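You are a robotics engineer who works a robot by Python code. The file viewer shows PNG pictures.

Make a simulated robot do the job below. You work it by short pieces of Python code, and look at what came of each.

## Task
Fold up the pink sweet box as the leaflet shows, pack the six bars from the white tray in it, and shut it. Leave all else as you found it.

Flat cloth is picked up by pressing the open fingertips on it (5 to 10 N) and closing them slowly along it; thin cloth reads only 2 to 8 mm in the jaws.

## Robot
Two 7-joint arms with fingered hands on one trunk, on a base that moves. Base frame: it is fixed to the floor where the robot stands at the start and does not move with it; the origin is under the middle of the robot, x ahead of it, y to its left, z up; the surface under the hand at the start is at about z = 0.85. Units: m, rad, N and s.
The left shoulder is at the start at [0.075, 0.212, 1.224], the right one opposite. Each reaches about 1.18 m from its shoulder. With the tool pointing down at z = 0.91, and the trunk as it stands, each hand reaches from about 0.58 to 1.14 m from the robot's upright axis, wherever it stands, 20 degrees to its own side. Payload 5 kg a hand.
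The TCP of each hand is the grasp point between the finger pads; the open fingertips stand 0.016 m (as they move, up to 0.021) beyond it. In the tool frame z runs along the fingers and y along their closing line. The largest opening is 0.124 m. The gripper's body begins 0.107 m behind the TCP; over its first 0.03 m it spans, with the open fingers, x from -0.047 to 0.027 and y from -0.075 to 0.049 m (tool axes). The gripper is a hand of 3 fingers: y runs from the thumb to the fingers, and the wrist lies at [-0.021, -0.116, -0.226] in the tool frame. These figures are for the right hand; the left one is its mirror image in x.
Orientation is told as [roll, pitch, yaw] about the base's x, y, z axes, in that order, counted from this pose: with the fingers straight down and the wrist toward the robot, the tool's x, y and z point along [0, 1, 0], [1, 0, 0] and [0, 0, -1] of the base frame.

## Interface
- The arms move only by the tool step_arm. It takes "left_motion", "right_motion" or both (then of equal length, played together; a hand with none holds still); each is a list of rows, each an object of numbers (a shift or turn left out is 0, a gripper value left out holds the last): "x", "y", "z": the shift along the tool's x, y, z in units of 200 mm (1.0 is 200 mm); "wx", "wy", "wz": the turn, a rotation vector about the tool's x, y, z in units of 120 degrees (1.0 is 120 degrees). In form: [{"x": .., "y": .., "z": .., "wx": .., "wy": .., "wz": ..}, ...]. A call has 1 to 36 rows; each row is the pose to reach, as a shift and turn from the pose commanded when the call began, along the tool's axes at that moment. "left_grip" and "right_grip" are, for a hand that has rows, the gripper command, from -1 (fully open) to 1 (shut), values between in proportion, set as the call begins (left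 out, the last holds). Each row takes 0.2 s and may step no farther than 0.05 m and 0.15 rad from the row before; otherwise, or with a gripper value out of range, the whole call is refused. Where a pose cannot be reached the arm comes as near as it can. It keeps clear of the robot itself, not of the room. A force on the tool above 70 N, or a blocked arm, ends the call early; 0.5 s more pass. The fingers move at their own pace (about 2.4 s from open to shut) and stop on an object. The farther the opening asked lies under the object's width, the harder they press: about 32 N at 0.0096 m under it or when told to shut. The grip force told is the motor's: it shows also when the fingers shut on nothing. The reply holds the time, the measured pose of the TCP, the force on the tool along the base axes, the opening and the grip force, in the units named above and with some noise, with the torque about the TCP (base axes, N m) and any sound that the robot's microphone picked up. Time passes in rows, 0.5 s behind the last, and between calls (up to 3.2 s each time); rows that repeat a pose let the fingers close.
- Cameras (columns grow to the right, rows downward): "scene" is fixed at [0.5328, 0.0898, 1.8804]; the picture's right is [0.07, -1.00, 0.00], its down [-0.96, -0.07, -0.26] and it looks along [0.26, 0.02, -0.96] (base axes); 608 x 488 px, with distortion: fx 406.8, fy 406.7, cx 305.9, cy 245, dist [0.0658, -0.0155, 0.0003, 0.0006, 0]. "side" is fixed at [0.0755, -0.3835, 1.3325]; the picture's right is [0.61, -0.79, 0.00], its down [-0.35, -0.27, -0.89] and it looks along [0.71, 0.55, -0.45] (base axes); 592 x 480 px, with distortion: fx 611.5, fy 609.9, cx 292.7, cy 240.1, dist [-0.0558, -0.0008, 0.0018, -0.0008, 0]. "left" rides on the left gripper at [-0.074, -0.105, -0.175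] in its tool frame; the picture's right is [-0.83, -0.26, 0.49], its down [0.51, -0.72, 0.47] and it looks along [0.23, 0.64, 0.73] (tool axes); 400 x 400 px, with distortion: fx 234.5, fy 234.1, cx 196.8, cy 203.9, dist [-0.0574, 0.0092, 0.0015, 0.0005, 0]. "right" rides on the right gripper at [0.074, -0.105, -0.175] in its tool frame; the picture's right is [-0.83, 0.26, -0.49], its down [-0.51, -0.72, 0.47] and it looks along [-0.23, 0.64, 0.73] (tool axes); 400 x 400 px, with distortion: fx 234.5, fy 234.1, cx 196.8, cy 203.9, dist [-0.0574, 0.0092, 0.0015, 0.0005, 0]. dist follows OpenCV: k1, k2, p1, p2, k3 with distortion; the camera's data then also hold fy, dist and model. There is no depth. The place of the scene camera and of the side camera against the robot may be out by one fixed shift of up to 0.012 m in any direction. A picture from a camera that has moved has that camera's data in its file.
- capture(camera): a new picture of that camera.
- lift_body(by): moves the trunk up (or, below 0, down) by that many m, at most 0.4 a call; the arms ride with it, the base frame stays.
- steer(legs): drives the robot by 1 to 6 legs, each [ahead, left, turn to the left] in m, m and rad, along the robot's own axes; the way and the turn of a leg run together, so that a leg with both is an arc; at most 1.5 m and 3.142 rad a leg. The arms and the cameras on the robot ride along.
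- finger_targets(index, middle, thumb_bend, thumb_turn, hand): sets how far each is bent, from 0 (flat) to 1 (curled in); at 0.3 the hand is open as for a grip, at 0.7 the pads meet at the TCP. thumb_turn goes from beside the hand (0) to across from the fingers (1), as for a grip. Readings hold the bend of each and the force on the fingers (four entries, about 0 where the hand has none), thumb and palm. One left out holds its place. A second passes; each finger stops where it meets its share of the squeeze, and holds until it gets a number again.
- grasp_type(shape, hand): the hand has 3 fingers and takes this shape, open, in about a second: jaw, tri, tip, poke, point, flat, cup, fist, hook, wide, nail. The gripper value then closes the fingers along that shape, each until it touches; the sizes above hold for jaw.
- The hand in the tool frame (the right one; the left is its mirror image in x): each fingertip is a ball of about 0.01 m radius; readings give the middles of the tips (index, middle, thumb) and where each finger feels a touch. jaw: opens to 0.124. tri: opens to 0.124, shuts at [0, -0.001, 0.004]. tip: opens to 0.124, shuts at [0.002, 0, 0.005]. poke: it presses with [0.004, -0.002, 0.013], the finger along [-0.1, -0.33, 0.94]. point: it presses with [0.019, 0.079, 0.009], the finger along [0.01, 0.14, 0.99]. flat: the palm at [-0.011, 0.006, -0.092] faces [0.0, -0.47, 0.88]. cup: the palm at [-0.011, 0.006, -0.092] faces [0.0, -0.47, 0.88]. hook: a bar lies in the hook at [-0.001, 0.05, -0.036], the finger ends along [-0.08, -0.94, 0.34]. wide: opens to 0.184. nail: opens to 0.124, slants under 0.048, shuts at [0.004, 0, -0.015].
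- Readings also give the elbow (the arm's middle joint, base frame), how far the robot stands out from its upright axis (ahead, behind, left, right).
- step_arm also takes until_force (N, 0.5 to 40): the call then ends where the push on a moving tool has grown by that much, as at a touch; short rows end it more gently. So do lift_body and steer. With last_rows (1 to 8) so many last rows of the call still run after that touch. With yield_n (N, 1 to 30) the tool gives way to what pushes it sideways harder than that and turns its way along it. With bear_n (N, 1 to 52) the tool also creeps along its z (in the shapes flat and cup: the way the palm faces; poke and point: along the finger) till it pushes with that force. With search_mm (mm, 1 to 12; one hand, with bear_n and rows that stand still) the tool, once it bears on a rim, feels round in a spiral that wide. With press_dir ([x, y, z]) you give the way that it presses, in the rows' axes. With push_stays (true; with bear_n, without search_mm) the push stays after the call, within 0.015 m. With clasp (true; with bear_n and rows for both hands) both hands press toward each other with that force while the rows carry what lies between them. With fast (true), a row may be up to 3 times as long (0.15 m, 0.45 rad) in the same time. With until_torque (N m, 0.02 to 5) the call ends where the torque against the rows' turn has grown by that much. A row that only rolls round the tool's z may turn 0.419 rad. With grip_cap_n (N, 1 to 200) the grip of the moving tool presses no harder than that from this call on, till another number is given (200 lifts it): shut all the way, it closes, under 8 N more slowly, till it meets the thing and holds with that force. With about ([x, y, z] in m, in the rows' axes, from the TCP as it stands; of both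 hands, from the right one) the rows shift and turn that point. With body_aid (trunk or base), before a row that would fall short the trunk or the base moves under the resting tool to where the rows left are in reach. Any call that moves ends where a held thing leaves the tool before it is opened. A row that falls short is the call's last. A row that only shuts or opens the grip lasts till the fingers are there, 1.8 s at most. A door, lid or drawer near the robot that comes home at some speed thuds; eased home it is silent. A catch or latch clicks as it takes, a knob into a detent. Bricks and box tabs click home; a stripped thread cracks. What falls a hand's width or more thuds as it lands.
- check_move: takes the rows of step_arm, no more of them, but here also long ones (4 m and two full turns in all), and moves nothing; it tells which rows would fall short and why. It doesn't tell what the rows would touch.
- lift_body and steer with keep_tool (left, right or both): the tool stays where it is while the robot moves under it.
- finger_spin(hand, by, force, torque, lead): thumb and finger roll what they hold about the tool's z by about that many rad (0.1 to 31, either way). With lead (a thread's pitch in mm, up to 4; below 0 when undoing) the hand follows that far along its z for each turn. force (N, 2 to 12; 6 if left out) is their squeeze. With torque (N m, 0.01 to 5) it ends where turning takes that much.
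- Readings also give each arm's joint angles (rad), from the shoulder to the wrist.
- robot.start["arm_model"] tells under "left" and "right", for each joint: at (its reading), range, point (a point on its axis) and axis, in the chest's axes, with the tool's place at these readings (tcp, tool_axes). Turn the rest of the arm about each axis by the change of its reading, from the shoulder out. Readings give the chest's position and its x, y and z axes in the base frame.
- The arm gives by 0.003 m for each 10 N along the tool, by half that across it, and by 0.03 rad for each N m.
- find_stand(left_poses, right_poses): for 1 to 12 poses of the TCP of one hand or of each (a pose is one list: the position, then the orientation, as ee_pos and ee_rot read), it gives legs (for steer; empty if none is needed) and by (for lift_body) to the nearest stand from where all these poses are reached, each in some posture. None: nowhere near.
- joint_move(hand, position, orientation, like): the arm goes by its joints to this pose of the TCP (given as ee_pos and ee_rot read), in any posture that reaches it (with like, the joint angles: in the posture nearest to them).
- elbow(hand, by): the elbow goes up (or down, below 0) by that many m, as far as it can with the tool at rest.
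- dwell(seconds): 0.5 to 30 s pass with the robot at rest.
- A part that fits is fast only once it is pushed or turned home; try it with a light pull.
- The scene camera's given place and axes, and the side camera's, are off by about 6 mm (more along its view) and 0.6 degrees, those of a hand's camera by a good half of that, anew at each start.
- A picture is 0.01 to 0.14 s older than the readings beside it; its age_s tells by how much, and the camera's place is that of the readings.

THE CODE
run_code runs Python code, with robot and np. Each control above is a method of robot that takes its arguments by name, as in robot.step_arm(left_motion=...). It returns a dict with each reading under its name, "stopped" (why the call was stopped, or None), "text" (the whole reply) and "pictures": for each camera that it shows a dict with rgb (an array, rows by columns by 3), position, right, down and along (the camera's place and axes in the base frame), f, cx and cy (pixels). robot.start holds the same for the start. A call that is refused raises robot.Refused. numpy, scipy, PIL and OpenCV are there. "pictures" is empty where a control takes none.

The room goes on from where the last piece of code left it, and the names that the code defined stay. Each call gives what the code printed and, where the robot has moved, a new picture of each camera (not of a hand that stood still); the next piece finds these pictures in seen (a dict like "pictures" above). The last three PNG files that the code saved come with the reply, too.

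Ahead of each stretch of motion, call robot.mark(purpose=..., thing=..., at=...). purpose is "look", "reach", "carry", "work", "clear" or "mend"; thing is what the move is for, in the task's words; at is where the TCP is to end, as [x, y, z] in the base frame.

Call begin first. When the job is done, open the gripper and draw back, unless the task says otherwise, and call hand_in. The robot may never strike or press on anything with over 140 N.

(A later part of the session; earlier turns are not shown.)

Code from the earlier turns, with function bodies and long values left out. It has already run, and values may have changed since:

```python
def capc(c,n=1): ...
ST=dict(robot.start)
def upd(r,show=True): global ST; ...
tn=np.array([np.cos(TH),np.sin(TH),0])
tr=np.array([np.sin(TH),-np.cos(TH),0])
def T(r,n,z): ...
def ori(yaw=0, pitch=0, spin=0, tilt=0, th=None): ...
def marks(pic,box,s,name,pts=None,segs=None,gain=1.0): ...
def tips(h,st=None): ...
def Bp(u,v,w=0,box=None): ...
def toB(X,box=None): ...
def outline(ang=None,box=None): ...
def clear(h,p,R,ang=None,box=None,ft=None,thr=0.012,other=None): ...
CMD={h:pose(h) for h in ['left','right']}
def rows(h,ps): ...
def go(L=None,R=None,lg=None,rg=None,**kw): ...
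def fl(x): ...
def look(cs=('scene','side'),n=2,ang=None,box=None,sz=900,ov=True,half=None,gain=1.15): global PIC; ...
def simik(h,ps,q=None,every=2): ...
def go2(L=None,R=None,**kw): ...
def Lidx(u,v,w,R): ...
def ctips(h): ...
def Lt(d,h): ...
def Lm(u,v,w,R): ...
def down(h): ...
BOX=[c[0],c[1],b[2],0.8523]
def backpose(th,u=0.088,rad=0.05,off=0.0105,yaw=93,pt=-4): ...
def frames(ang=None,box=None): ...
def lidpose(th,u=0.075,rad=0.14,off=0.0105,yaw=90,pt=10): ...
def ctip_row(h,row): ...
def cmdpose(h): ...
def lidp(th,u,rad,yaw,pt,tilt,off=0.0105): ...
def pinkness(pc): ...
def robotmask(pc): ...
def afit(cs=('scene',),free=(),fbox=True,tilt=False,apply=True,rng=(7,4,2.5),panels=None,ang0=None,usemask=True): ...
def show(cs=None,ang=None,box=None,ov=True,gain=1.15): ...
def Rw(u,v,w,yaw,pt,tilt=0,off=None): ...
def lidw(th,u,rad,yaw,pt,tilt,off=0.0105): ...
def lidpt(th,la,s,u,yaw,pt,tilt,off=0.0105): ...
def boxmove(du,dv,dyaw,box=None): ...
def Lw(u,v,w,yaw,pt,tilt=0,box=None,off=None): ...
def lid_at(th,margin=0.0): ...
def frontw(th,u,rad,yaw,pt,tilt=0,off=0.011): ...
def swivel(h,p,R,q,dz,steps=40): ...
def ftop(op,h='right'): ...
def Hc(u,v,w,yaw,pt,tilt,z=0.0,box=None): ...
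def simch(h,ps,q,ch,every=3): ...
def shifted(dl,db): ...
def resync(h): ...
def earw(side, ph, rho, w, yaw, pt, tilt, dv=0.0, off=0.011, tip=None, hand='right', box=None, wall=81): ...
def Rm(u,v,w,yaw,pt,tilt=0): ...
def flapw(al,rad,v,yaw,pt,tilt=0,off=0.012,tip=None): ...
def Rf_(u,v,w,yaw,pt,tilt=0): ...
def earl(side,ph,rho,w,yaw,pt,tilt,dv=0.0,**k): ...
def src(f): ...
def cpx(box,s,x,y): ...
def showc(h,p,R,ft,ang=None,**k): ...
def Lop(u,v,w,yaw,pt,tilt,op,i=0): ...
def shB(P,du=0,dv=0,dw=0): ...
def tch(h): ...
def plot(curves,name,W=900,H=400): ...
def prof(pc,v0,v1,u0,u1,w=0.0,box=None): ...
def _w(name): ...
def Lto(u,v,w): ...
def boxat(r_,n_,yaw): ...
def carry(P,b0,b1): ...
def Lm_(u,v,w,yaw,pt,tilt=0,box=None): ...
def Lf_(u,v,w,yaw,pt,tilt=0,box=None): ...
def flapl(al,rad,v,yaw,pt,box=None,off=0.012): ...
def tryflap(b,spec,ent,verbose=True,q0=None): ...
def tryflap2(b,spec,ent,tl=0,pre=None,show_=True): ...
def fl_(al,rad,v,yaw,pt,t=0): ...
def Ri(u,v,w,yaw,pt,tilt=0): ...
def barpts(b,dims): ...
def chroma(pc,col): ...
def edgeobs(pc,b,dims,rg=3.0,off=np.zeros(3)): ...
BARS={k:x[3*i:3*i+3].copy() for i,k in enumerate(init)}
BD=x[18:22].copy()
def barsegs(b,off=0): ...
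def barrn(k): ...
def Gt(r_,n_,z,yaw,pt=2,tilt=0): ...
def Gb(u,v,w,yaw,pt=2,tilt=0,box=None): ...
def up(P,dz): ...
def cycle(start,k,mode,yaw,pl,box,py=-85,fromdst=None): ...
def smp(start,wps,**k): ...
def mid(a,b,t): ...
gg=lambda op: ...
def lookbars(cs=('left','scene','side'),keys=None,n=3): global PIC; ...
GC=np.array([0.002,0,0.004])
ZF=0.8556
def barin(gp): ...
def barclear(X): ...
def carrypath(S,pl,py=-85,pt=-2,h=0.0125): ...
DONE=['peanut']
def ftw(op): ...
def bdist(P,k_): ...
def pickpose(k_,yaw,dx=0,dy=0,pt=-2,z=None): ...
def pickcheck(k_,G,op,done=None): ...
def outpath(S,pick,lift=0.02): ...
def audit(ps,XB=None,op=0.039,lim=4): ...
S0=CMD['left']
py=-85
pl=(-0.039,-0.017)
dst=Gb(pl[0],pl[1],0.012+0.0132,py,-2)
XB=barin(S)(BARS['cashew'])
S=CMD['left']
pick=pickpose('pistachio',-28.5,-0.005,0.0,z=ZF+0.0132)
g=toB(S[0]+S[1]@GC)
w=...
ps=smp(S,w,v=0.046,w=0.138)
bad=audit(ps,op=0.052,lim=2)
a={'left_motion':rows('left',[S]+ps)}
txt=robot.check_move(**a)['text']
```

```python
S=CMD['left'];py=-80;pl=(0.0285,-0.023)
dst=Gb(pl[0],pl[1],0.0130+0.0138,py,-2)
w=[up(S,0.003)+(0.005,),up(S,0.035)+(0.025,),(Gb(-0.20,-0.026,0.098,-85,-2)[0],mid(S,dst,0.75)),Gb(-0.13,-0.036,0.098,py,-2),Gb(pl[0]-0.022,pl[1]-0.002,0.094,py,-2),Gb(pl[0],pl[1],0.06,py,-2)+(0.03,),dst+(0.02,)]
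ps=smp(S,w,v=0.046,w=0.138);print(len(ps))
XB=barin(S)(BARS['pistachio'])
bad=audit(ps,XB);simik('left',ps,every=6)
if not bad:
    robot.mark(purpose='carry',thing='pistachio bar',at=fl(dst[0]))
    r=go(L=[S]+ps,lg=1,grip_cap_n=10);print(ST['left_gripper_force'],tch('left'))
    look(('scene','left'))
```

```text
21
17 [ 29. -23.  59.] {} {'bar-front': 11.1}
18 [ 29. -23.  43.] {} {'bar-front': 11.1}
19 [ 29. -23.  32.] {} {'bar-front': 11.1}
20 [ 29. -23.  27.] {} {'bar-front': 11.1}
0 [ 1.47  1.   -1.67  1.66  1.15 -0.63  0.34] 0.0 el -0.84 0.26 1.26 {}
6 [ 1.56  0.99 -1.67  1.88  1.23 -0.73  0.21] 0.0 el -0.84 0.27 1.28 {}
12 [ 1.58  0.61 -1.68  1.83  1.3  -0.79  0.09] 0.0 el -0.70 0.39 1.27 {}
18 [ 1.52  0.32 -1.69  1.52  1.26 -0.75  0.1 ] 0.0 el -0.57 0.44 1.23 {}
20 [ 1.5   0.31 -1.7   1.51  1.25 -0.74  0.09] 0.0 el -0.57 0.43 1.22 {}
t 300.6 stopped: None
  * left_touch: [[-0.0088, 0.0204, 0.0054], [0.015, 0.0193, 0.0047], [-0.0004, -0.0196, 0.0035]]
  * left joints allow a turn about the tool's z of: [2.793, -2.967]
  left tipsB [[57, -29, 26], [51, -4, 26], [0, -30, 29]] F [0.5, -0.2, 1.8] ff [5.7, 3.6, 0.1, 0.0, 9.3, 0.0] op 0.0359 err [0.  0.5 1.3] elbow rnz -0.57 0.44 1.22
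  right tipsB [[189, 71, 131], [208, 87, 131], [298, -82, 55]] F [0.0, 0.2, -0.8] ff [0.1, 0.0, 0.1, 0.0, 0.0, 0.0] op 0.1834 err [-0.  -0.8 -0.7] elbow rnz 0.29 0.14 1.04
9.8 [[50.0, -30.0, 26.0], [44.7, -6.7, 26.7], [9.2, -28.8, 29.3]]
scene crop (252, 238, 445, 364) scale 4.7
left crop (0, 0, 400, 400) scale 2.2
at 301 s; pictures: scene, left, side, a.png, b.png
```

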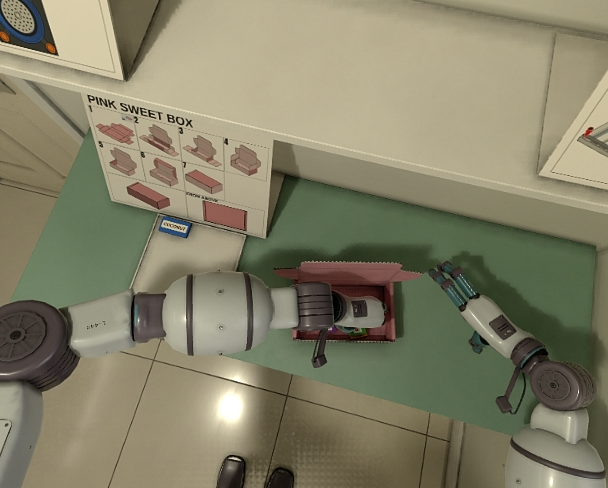

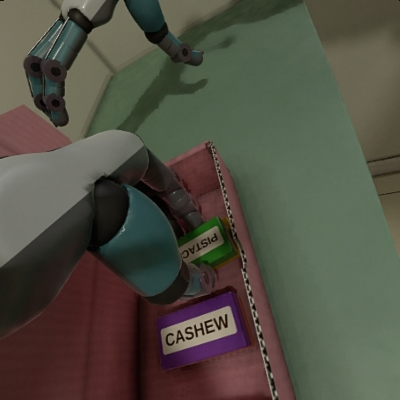

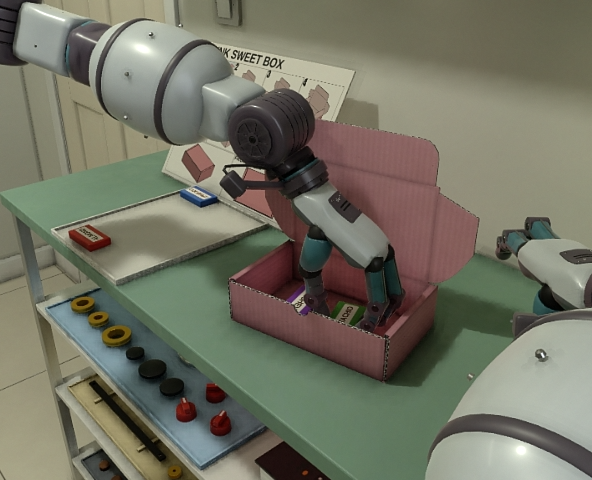

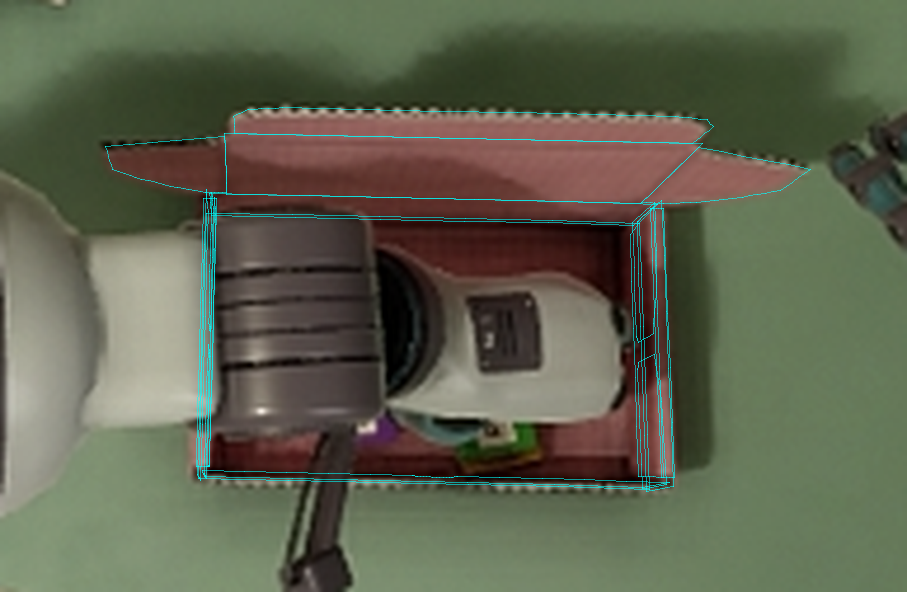

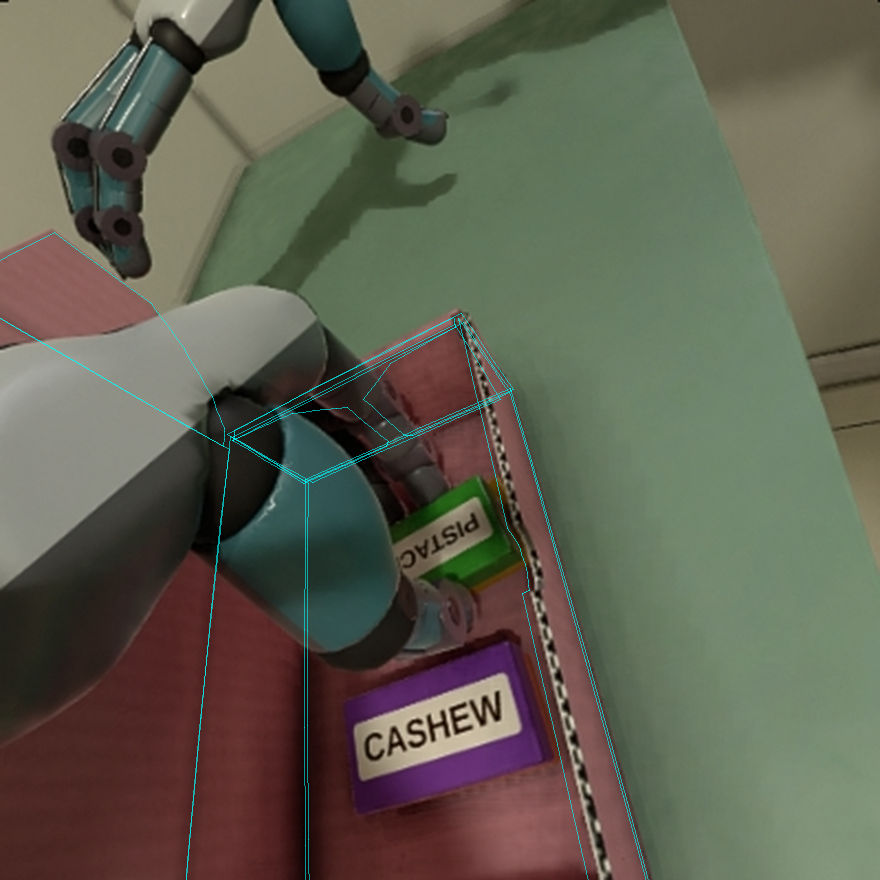

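```python
DONE.append('pistachio');OFF=np.array([0.003,0.0005])
S=CMD['left'];g=toB(S[0]+S[1]@GC)
pick=pickpose('almond',-88.5,0,0.0,pt=-1.3,z=ZF+0.0132)
print(pickcheck('almond',pick,0.089))
S1=shB(S,-0.022,-0.004,0.094-g[2])
p1=smp(S,[up(S,0.006)+(0.007,),shB(S,-0.002,0,0.06-g[2])+(0.03,),S1],v=0.046,ease=False)
pre=up(pick,0.003)
p2=smp(S1,[(Gb(-0.2,-0.045,0.100,-85)[0],mid(S1,pick,0.4)),up(pick,0.04),pre+(0.02,)],v=0.046,w=0.138);print(len(p1),len(p2))
bad=audit(p1,op=0.05,lim=2)|audit(p2,op=0.089);q=simik('left',p1+p2,every=5)
txt=robot.check_move(left_motion=rows('left',p1+p2))['text'];print(txt)
if not bad and txt.startswith('every'):
    robot.mark(purpose='reach',thing='almond bar',at=fl(pick[0]))
    r=robot.step_arm(left_motion=rows('left',[S]+p1),left_grip=gg(0.050));upd(r,False);CMD['left']=p1[-1];print(r['stopped'])
    if not r['stopped']:
        r=go(L=p2,lg=gg(0.090));print(ST['left_fingertips'],tips('left')[:,2])
    lookbars(('left','scene'),keys=[k_ for k_ in BARS if k_ not in DONE])
```

```text
{'ix-almond': 7.2, 'ix-rim': 11.8, 'mi-almond': 7.2, 'th-almond': 6.3, 'th-rim': 7.9}
3 17
0 [ 1.52  0.31 -1.71  1.51  1.26 -0.73  0.1 ] 0.0 el -0.57 0.44 1.23 {}
5 [ 1.6   0.56 -1.69  1.79  1.35 -0.78  0.01] 0.0 el -0.68 0.40 1.27 {}
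10 [ 1.58  0.93 -1.69  1.93  1.62 -0.78 -0.48] 0.0 el -0.82 0.29 1.29 {}
15 [ 1.49  1.2  -1.65  1.85  1.94 -0.9  -1.13] 0.0 el -0.89 0.18 1.29 {}
19 [ 1.43  1.17 -1.67  1.79  1.96 -0.86 -1.21] 0.0 el -0.88 0.19 1.28 {}
every row is in reach
left fingertips at the last pose, as now bent (base frame): [[0.581, 0.431, 0.87], [0.605, 0.428, 0.87], [0.597, 0.485, 0.873]]
None
t 306.8 stopped: None
  * left joints allow a turn about the tool's z of: [2.443, -3.491]
  left tipsB [[-411, -53, 16], [-406, -29, 15], [-516, -24, 20]] F [1.0, 0.0, -0.2] ff [0.0, 0.1, 0.0, 0.0, 0.0, 0.1] op 0.0888 err [-1.5  0.1 -1.2] elbow rnz -0.88 0.19 1.27
  right tipsB [[189, 72, 131], [209, 88, 131], [299, -81, 55]] F [0.4, -0.4, 0.0] ff [0.1, 0.0, 0.0, 0.0, 0.0, 0.0] op 0.1834 err [ 0.7 -1.  -0.7] elbow rnz 0.29 0.14 1.04
[[-0.0088, 0.054, 0.0049], [0.0165, 0.0545, 0.0058], [0.0004, -0.055, 0.0033]] [0.8684 0.8676 0.8726]
at 307 s; pictures: scene, left, side, a.png, b.png
```

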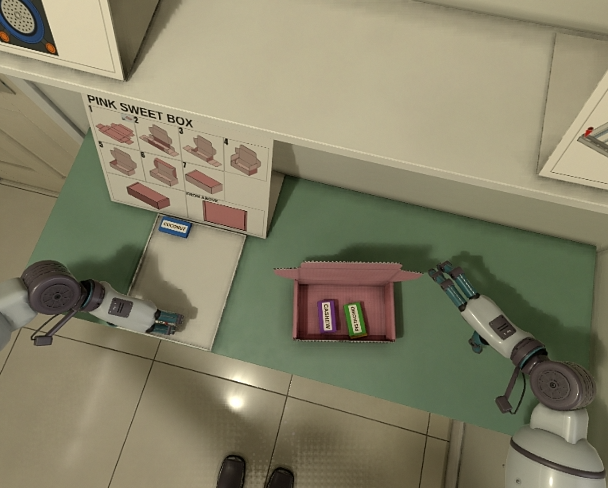

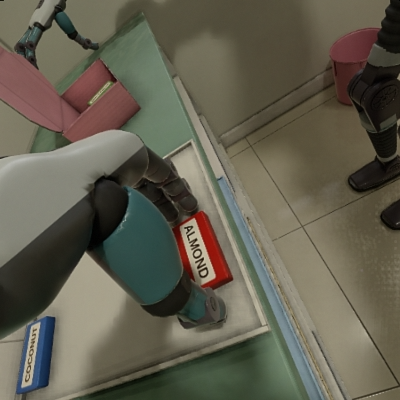

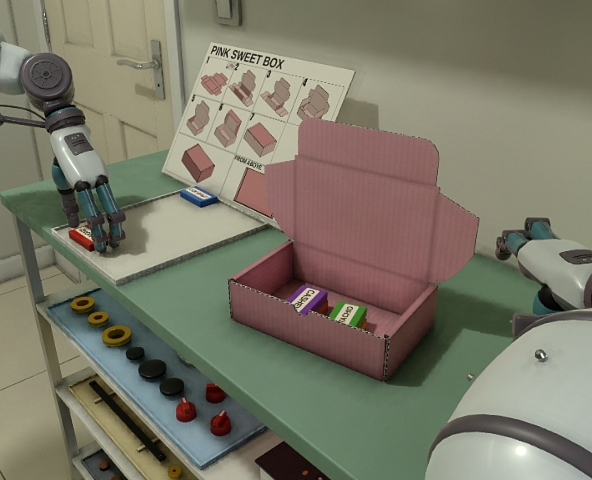

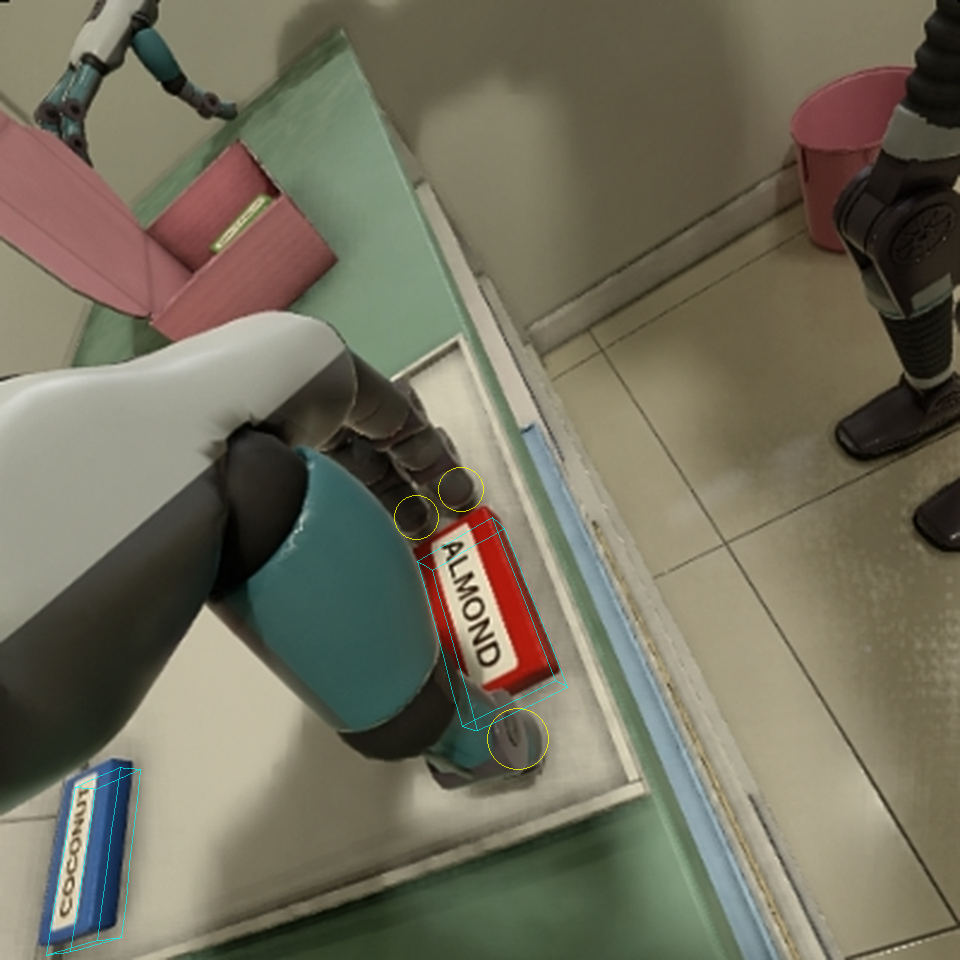

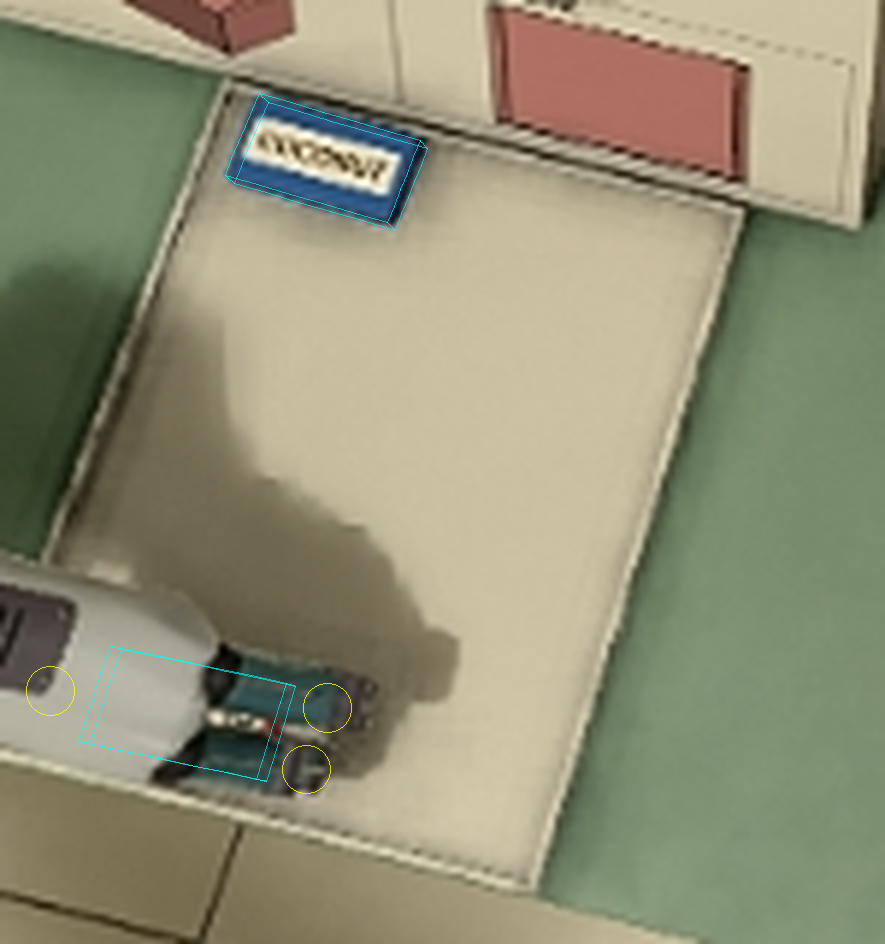

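```python
S0=CMD['left'];gc=S0[0]+S0[1]@GC+ori(-88.5,0)[:,1]*0.001+[0,0,-0.0024]
S=Gt(gc@tr,gc@tn,gc[2],-88.5,-0.8)
py=-87;pl=(-0.006,-0.032)
dst=Gb(pl[0],pl[1],0.0408,py,-0.8)
w=[up(S,0.003)+(0.005,),up(S,0.035)+(0.025,),(Gb(-0.20,-0.04,0.098,-87,-1)[0],mid(S,dst,0.85)),Gb(pl[0]-0.024,pl[1],0.094,py,-0.8),Gb(pl[0],pl[1],0.068,py,-0.8)+(0.028,),dst+(0.018,)]
ps=smp(S,w,v=0.046,w=0.138);print(len(ps))
bb=BARS['almond'].copy();bb[:2]+=(T(0.004,0.0005,0))[:2];XB=barin(S)(bb)
bad=audit(ps,XB,op=0.075);simik('left',ps,every=6)
if not bad:
    robot.mark(purpose='carry',thing='almond bar',at=fl(dst[0]))
    r=go(L=[S,S,S,S]+ps,lg=1,grip_cap_n=10);print(ST['left_gripper_force'],tch('left'))
    look(('scene','left'))
```

```text
20
0 [ 1.42  1.17 -1.66  1.79  1.96 -0.86 -1.22] 0.0 el -0.88 0.19 1.27 {}
6 [ 1.54  1.07 -1.66  1.92  1.79 -0.81 -0.78] 0.0 el -0.86 0.24 1.29 {}
12 [ 1.61  0.61 -1.7   1.8   1.46 -0.75 -0.15] 0.0 el -0.70 0.39 1.27 {}
18 [ 1.55  0.39 -1.72  1.59  1.39 -0.71 -0.09] 0.0001 el -0.61 0.43 1.24 {}
19 [ 1.54  0.39 -1.72  1.58  1.39 -0.7  -0.09] 0.0 el -0.61 0.43 1.24 {}
t 312.0 stopped: None
  * left_touch: [[-0.009, 0.0377, 0.0048], [0.0148, 0.0382, 0.006], [0.0, -0.0371, 0.0032]]
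  * left joints allow a turn about the tool's z of: [2.793, -2.967]
  left tipsB [[38, -40, 40], [37, -15, 40], [-52, -36, 44]] F [1.5, 0.6, 2.7] ff [5.5, 4.5, 0.0, 0.1, 9.7, 0.0] op 0.069 err [0.7 0.4 0.9] elbow rnz -0.61 0.43 1.24
  right tipsB [[190, 72, 131], [209, 88, 130], [299, -81, 54]] F [0.9, -0.6, 0.3] ff [0.1, 0.0, 0.0, 0.0, 0.0, 0.0] op 0.1834 err [ 0.8 -1.6 -1.4] elbow rnz 0.29 0.14 1.04
10.2 [[31.8, -40.3, 40.2], [31.0, -16.5, 39.1], [-43.3, -35.2, 43.1]]
scene crop (252, 238, 445, 364) scale 4.7
left crop (0, 0, 400, 400) scale 2.2
at 312 s; pictures: scene, left, side, a.png, b.png
```

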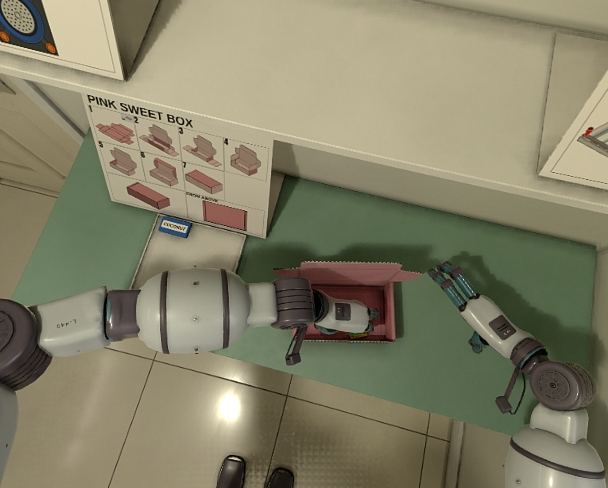

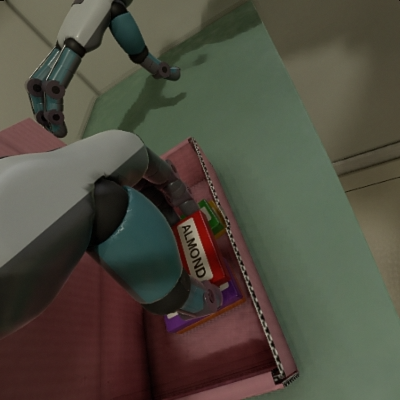

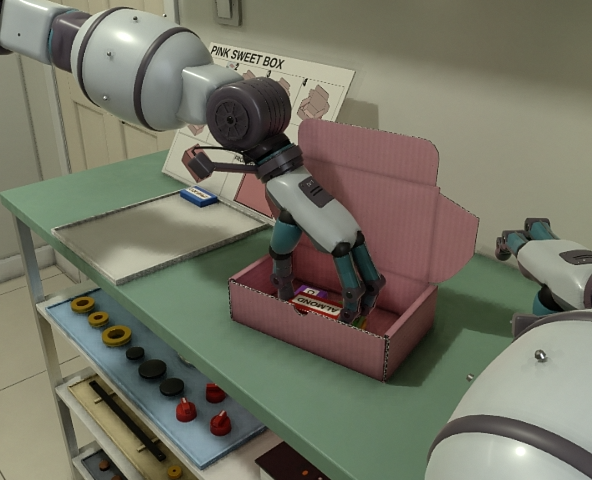

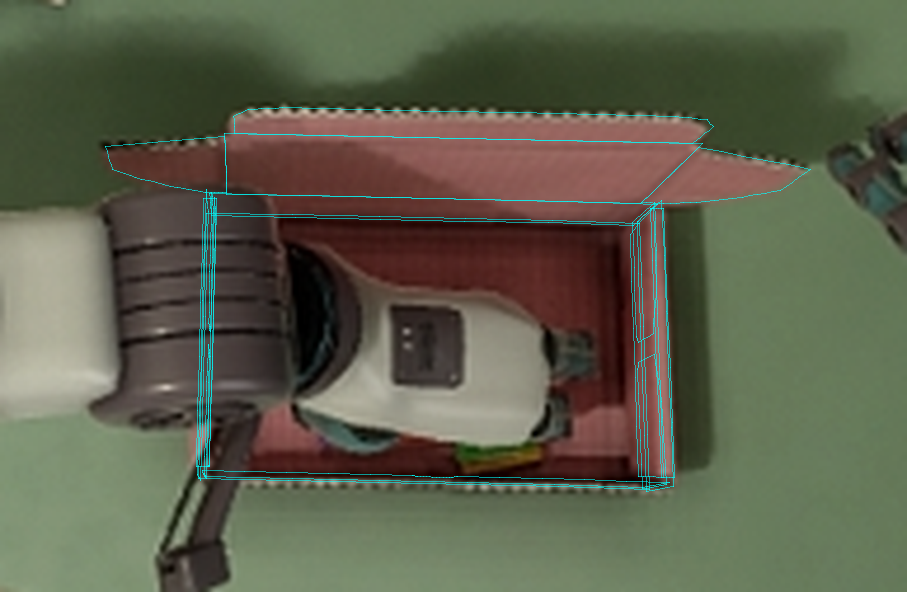

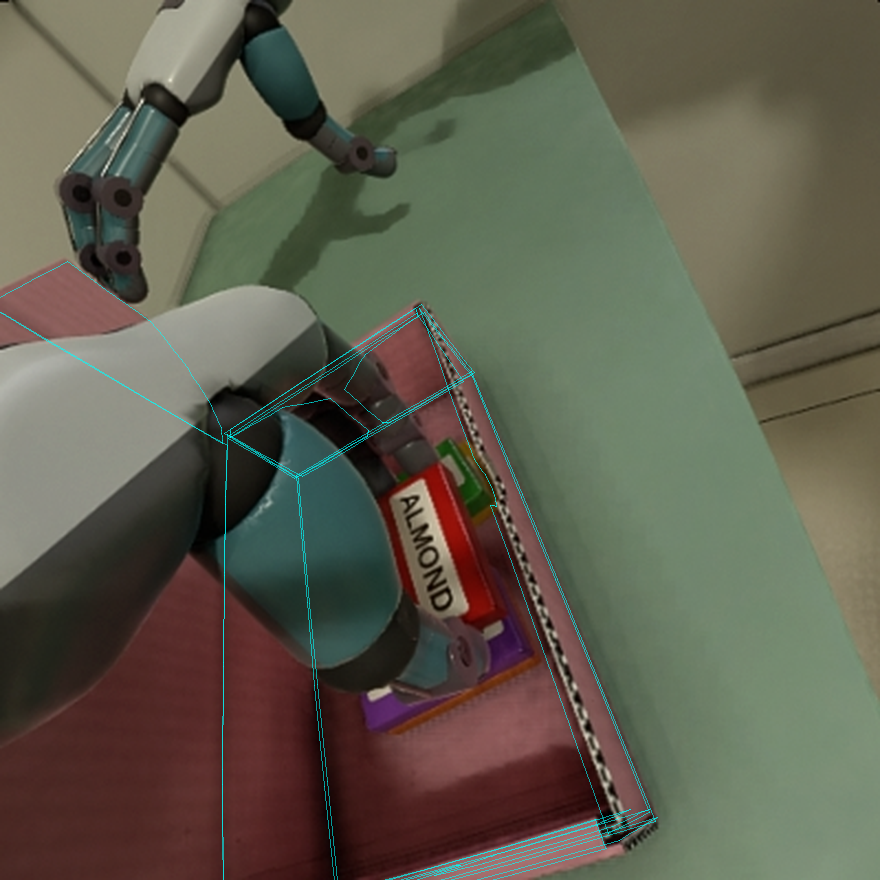

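```python
DONE.append('almond');OFF=np.array([0.0025,0.001])
def ftw(op):
    y=op/2+0.0102;z=np.interp(op,[0,0.04,0.056,0.09,0.124,0.184],[0.004,0.0052,0.0046,0.0053,0.002,-0.019])
    return [[-0.0087,y,z],[0.016,y,z],[0,-y-0.001,z-0.0018]]
def cocop(dy,dz,pt):
    r0,n0,_=barrn('coconut');Rr=ori(-93,0);c=T(r0+OFF[0],n0+OFF[1],0)+Rr[:,0]*(-0.002)+Rr[:,1]*dy
    return Gt(c@tr,c@tn,ZF+0.0143+dz,-93,pt,5)
OPC=0.087
# thumb gap 4 mm: thumb centre at -(0.0365+0.0118+0.004) ; thumb is at -(op/2+0.0112) from GC
dy0=-(0.0365+0.0118+0.004)+(OPC/2+0.0112);print(dy0)
A=cocop(dy0,0.003,-2.6);B=cocop(dy0+0.009,0.0025,-2.4);Cc_=cocop(dy0+0.012,0,-0.8)
for P in(A,B,Cc_):
    X=P[0]+np.array(ftw(OPC))@P[1].T;print(np.round(np.c_[X@tr,X@tn,X[:,2]-ZF]*1000,1).tolist(),clear('left',*P,ft=ftw(OPC),thr=0.03).get('middle-leaflet'))
S=CMD['left'];g=toB(S[0]+S[1]@GC)
w=[up(S,0.006)+(0.007,),shB(S,-0.003,0,0.072-g[2])+(0.03,),shB(S,-0.024,-0.002,0.096-g[2]),(Gb(-0.2,-0.035,0.100,-87)[0],mid(S,A,0.3)),(Gt(-0.52,0.725,0.925,-93)[0],A[1]),up(A,0.022)+(0.03,),A+(0.012,),B+(0.006,),Cc_+(0.004,)]
ps=smp(S,w,v=0.046,w=0.138);print(len(ps))
bad=audit(ps,op=OPC,lim=2);q=simik('left',ps,every=5)
print(robot.check_move(left_motion=rows('left',ps))['text'])
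for i,(p,R) in enumerate(ps[-9:]):
    X=p+np.array(ftw(OPC))@R.T;print(np.round(np.c_[X@tr,X@tn,X[:,2]-ZF]*1000,1).tolist())
for py,v in((-86,0.009),(-84,0.010)):
    dst=Gb(-0.006,v,0.0418,py,-0.8,5);print(py,clear('left',*dst,ft=ftw(0.085),thr=0.025))
```

```text
0.0023999999999999994
[[-513.2, 740.5, 12.7], [-511.9, 765.1, 14.9], [-620.9, 754.3, 20.2]] 14.9
[[-504.2, 740.1, 12.4], [-502.9, 764.6, 14.5], [-611.9, 753.8, 19.5]] 15.1
[[-501.2, 739.8, 11.4], [-499.9, 764.3, 13.5], [-608.9, 753.8, 15.4]] 14.9
23
0 [ 1.54  0.39 -1.72  1.58  1.38 -0.71 -0.09] 0.0 el -0.61 0.43 1.24 {}
5 [ 1.6   0.67 -1.7   1.83  1.49 -0.76 -0.25] 0.0 el -0.73 0.38 1.28 {}
10 [ 1.57  0.9  -1.63  1.7   1.84 -0.87 -0.9 ] 0.0 el -0.81 0.30 1.28 {}
15 [ 1.5   0.79 -1.54  1.13  2.07 -1.13 -1.51] 0.0 el -0.77 0.34 1.25 {}
20 [ 1.46  0.75 -1.53  1.04  2.08 -1.13 -1.58] 0.0 el -0.76 0.34 1.23 {}
22 [ 1.45  0.74 -1.52  1.02  2.11 -1.13 -1.6 ] 0.0 el -0.75 0.34 1.23 {}
every row is in reach
left fingertips at the last pose, as now bent (base frame): [[0.813, 0.386, 0.867], [0.837, 0.379, 0.869], [0.84, 0.472, 0.871]]
[[-474.3, 716.6, 62.7], [-473.0, 741.2, 64.9], [-581.9, 730.3, 70.2]]
[[-499.2, 732.0, 50.1], [-497.9, 756.6, 52.2], [-606.8, 745.7, 57.5]]
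[[-513.0, 740.4, 36.0], [-511.8, 765.0, 38.2], [-620.7, 754.2, 43.5]]
[[-513.2, 740.5, 23.1], [-511.9, 765.1, 25.3], [-620.9, 754.3, 30.6]]
[[-513.2, 740.5, 13.3], [-511.9, 765.1, 15.5], [-620.9, 754.3, 20.8]]
[[-510.3, 740.4, 12.6], [-509.0, 765.0, 14.7], [-617.9, 754.1, 19.8]]
[[-504.2, 740.1, 12.4], [-502.9, 764.6, 14.6], [-611.8, 753.8, 19.4]]
[[-501.9, 739.8, 12.0], [-500.6, 764.4, 14.1], [-609.6, 753.8, 17.0]]
[[-501.2, 739.8, 11.4], [-499.9, 764.3, 13.5], [-608.9, 753.8, 15.4]]
-86 {'flange-tuck': 21.0, 'wrist-tuck': 9.4}
-84 {'flange-tuck': 22.7, 'wrist-tuck': 12.0}
at 312 s; pictures: scene, side
```

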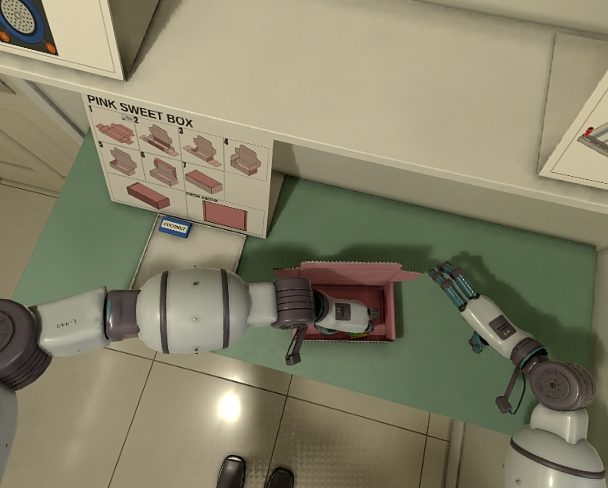

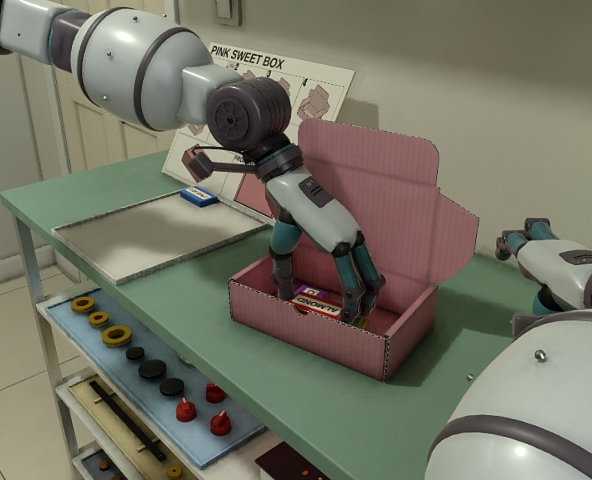

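```python
robot.mark(purpose='reach',thing='coconut bar',at=fl(Cc_[0]))
r=go(L=[S]+ps,lg=gg(OPC));print(ST['left_fingertips'],tips('left')[:,2]-ZF)
lookbars(('left','scene','side'),keys=['coconut'])
```

```text
t 318.3 stopped: None
  * left joints allow a turn about the tool's z of: [1.571, -0.873]
  left tipsB [[-370, 180, 14], [-363, 204, 17], [-472, 217, 18]] F [-0.3, -0.1, -0.4] ff [0.0, 0.1, 0.1, 0.0, 0.0, 0.1] op 0.0859 err [-0.2  0.2 -0.8] elbow rnz -0.75 0.34 1.23
  right tipsB [[189, 72, 131], [209, 88, 131], [299, -81, 55]] F [-0.1, -0.1, 0.7] ff [0.0, 0.0, 0.1, 0.0, 0.1, 0.0] op 0.1834 err [ 0.7 -1.5 -0.9] elbow rnz 0.29 0.14 1.04
[[-0.0086, 0.0533, 0.0049], [0.0167, 0.0539, 0.0048], [0.0002, -0.0546, 0.0028]] [0.011  0.0134 0.0152]
at 318 s; pictures: scene, left, side, a.png, b.png, c.png
```

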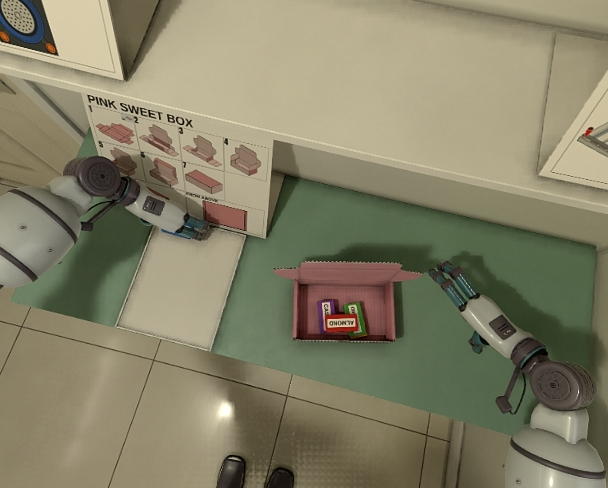

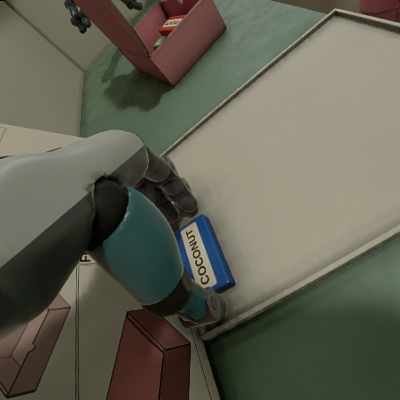

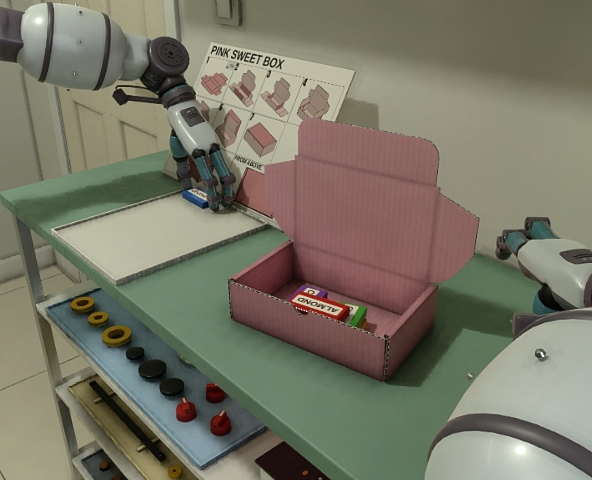

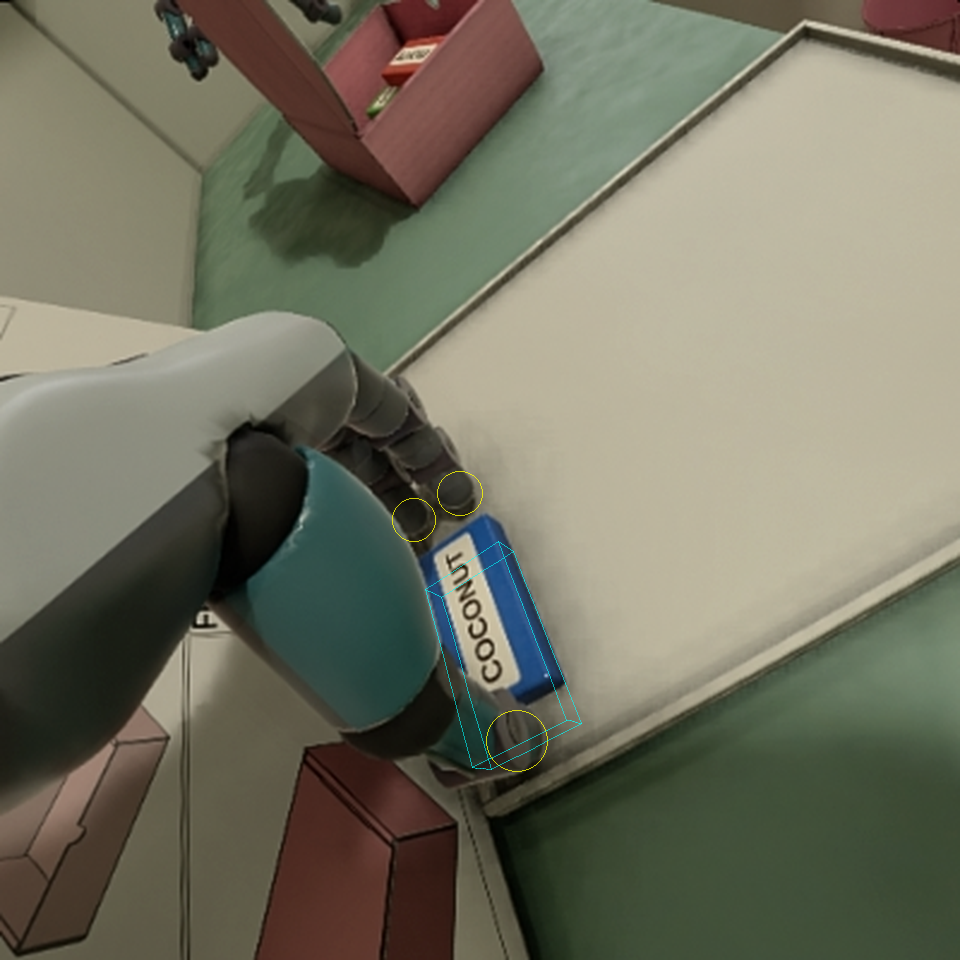

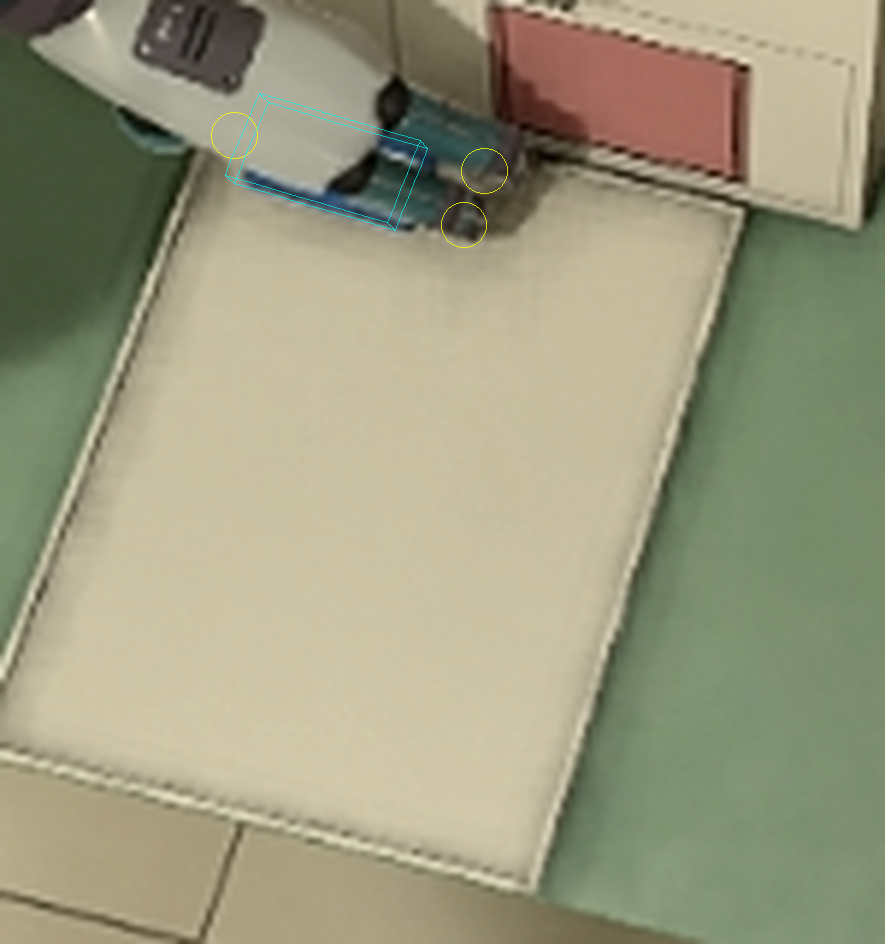

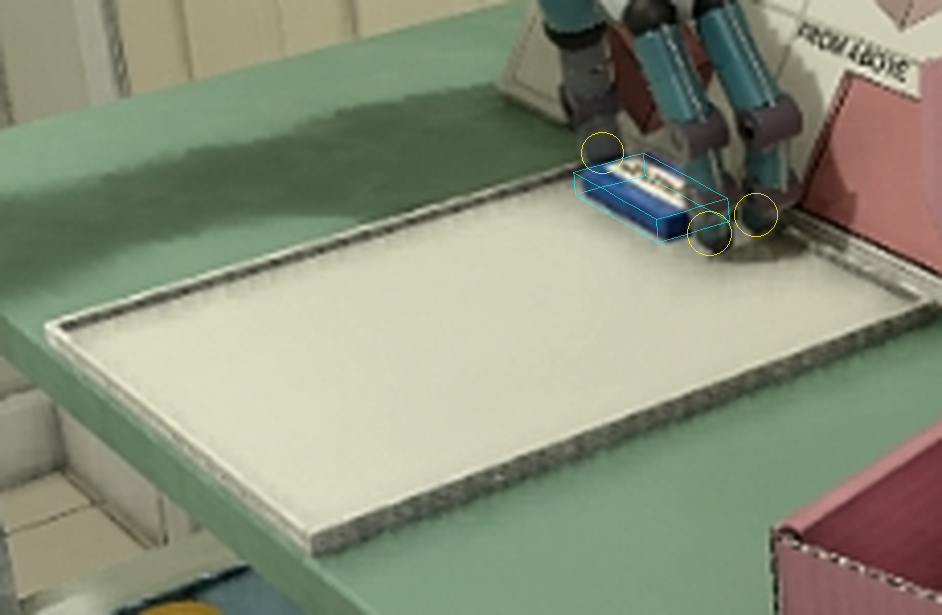

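```python
pc=capc('scene',4)
def barB(u,v,yaw,w0):
    c=Bp(u,v,0);return [L for L in barsegs(np.array([c[0],c[1],BOX[2]+np.radians(yaw)]),np.array([0,0,0.8523+w0+0.0012-BD[3]]))]
segs=barB(-0.006,-0.031,93,0.0265)+barB(-0.040,-0.013,5,0.0133)+barB(0.029,-0.017,10,0.0133)
marks(pc,(285,270,405,350),8,'a.png',segs=segs+outline())
S0=CMD['left'];S=up(S0,-0.0008)
py=-86;pl=(-0.006,0.009)
dst=Gb(pl[0],pl[1],0.0422,py,-0.8,5)
w=[up(S,0.003)+(0.005,),(S[0]+[0,0,0.035]-0.006*tn,S[1],0.025),(Gb(-0.23,0.0,0.098,-87,-1,5)[0],mid(S,dst,0.7)),Gb(-0.15,-0.02,0.098,py,-0.8,5),Gb(pl[0]-0.024,pl[1]-0.004,0.094,py,-0.8,5),Gb(pl[0],pl[1],0.068,py,-0.8,5)+(0.028,),dst+(0.018,)]
ps=smp(S,w,v=0.046,w=0.138);print(len(ps))
bb=BARS['coconut'].copy();bb[:2]+=(T(0.017,0.0005,0))[:2];XB=barin(S)(bb);print(np.round(XB*1000))
bad=audit(ps,XB,op=0.075);simik('left',ps,every=6);print(np.round(toB(dst[0]+XB@dst[1].T)*1000))
```

```text
20
[[-17. -37.  16.]
 [-17.  38.  15.]
 [ 23.  38.  19.]
 [ 23. -37.  20.]
 [-16. -37.   5.]
 [-16.  38.   4.]
 [ 24.  38.   7.]
 [ 24. -37.   8.]]
18 [-6.  9. 47.] {'wrist-tuck': 11.8} {}
19 [-6.  9. 42.] {'wrist-tuck': 9.6} {}
0 [ 1.43  0.74 -1.49  1.02  2.09 -1.14 -1.6 ] 0.0 el -0.75 0.34 1.23 {}
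6 [ 1.52  0.92 -1.58  1.6   1.9  -0.89 -1.04] 0.0 el -0.82 0.30 1.27 {}
12 [ 1.61  0.66 -1.71  1.84  1.32 -0.73 -0.08] 0.0 el -0.72 0.38 1.28 {}
18 [ 1.55  0.38 -1.71  1.54  1.32 -0.7  -0.1 ] 0.0001 el -0.60 0.43 1.24 {'tuck': 0.013}
19 [ 1.54  0.38 -1.72  1.53  1.32 -0.69 -0.1 ] 0.0 el -0.60 0.43 1.24 {'tuck': 0.011}
[[-42. -11.  29.]
 [ 33.  -6.  29.]
 [ 30.  34.  29.]
 [-45.  28.  29.]
 [-42. -11.  40.]
 [ 33.  -6.  40.]
 [ 30.  34.  40.]
 [-45.  28.  40.]]
at 318 s; pictures: a.png
```

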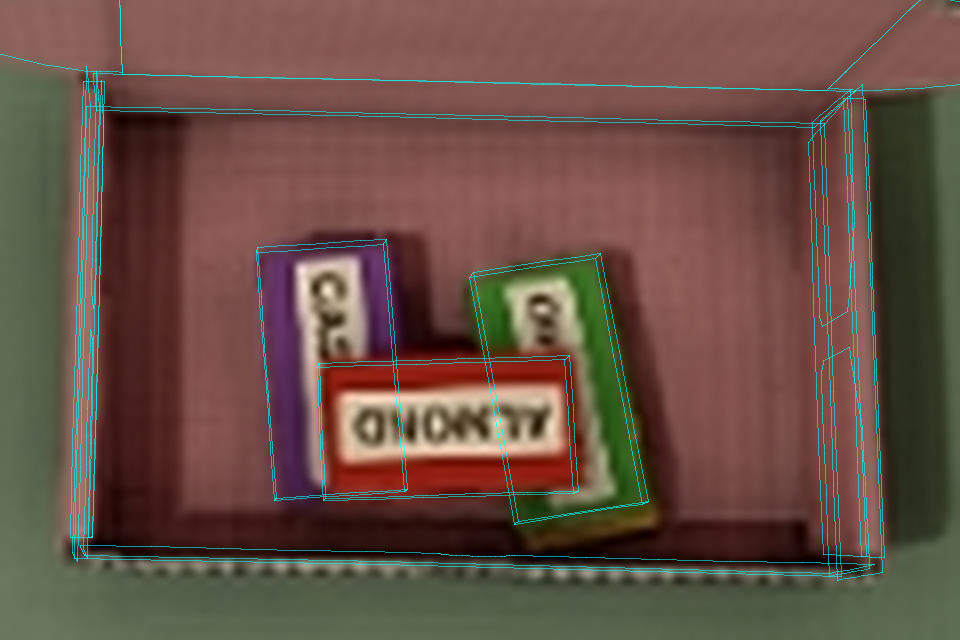

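```python
pl=(-0.006,0.0098)
dst=Gb(pl[0],pl[1],0.0412,py,-0.8,5)
w=[up(S,0.003)+(0.005,),(S[0]+[0,0,0.035]-0.006*tn,S[1],0.025),(Gb(-0.23,0.0,0.098,-87,-1,5)[0],mid(S,dst,0.7)),Gb(-0.15,-0.02,0.098,py,-0.8,5),Gb(pl[0]-0.024,pl[1]-0.004,0.094,py,-0.8,5),Gb(pl[0],pl[1],0.068,py,-0.8,5)+(0.028,),dst+(0.018,)]
ps=smp(S,w,v=0.046,w=0.138)
robot.mark(purpose='carry',thing='coconut bar',at=fl(dst[0]))
r=go(L=[S,S,S,S]+ps,lg=1,grip_cap_n=10);print(ST['left_gripper_force'],tch('left'))
look(('scene','left','side'))
```

```text
t 324.6 stopped: None
  * left_touch: [[-0.0087, 0.0356, 0.005], [0.0126, 0.0352, 0.0117], [0.0008, -0.0396, 0.0044]]
  * left joints allow a turn about the tool's z of: [2.793, -3.142]
  left tipsB [[40, 2, 48], [35, 27, 51], [-51, 6, 52]] F [0.5, 2.6, 19.9] ff [7.7, 4.4, 0.0, 0.1, 14.2, 0.0] op 0.0666 err [ 0.1 -2.1  8.8] elbow rnz -0.60 0.43 1.24
  right tipsB [[188, 71, 131], [207, 86, 130], [298, -83, 54]] F [-0.4, -0.4, 0.1] ff [0.0, 0.1, 0.1, 0.1, 0.0, 0.1] op 0.1834 err [-0.7  0.1 -1.3] elbow rnz 0.29 0.14 1.04
10.4 [[32.4, 1.8, 47.6], [30.4, 23.5, 42.9], [-43.3, 5.8, 50.0]]
scene crop (252, 238, 445, 364) scale 4.7
left crop (0, 0, 400, 400) scale 2.2
side crop (207, 95, 501, 405) scale 2.9
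at 325 s; pictures: scene, left, side, a.png, b.png, c.png
```

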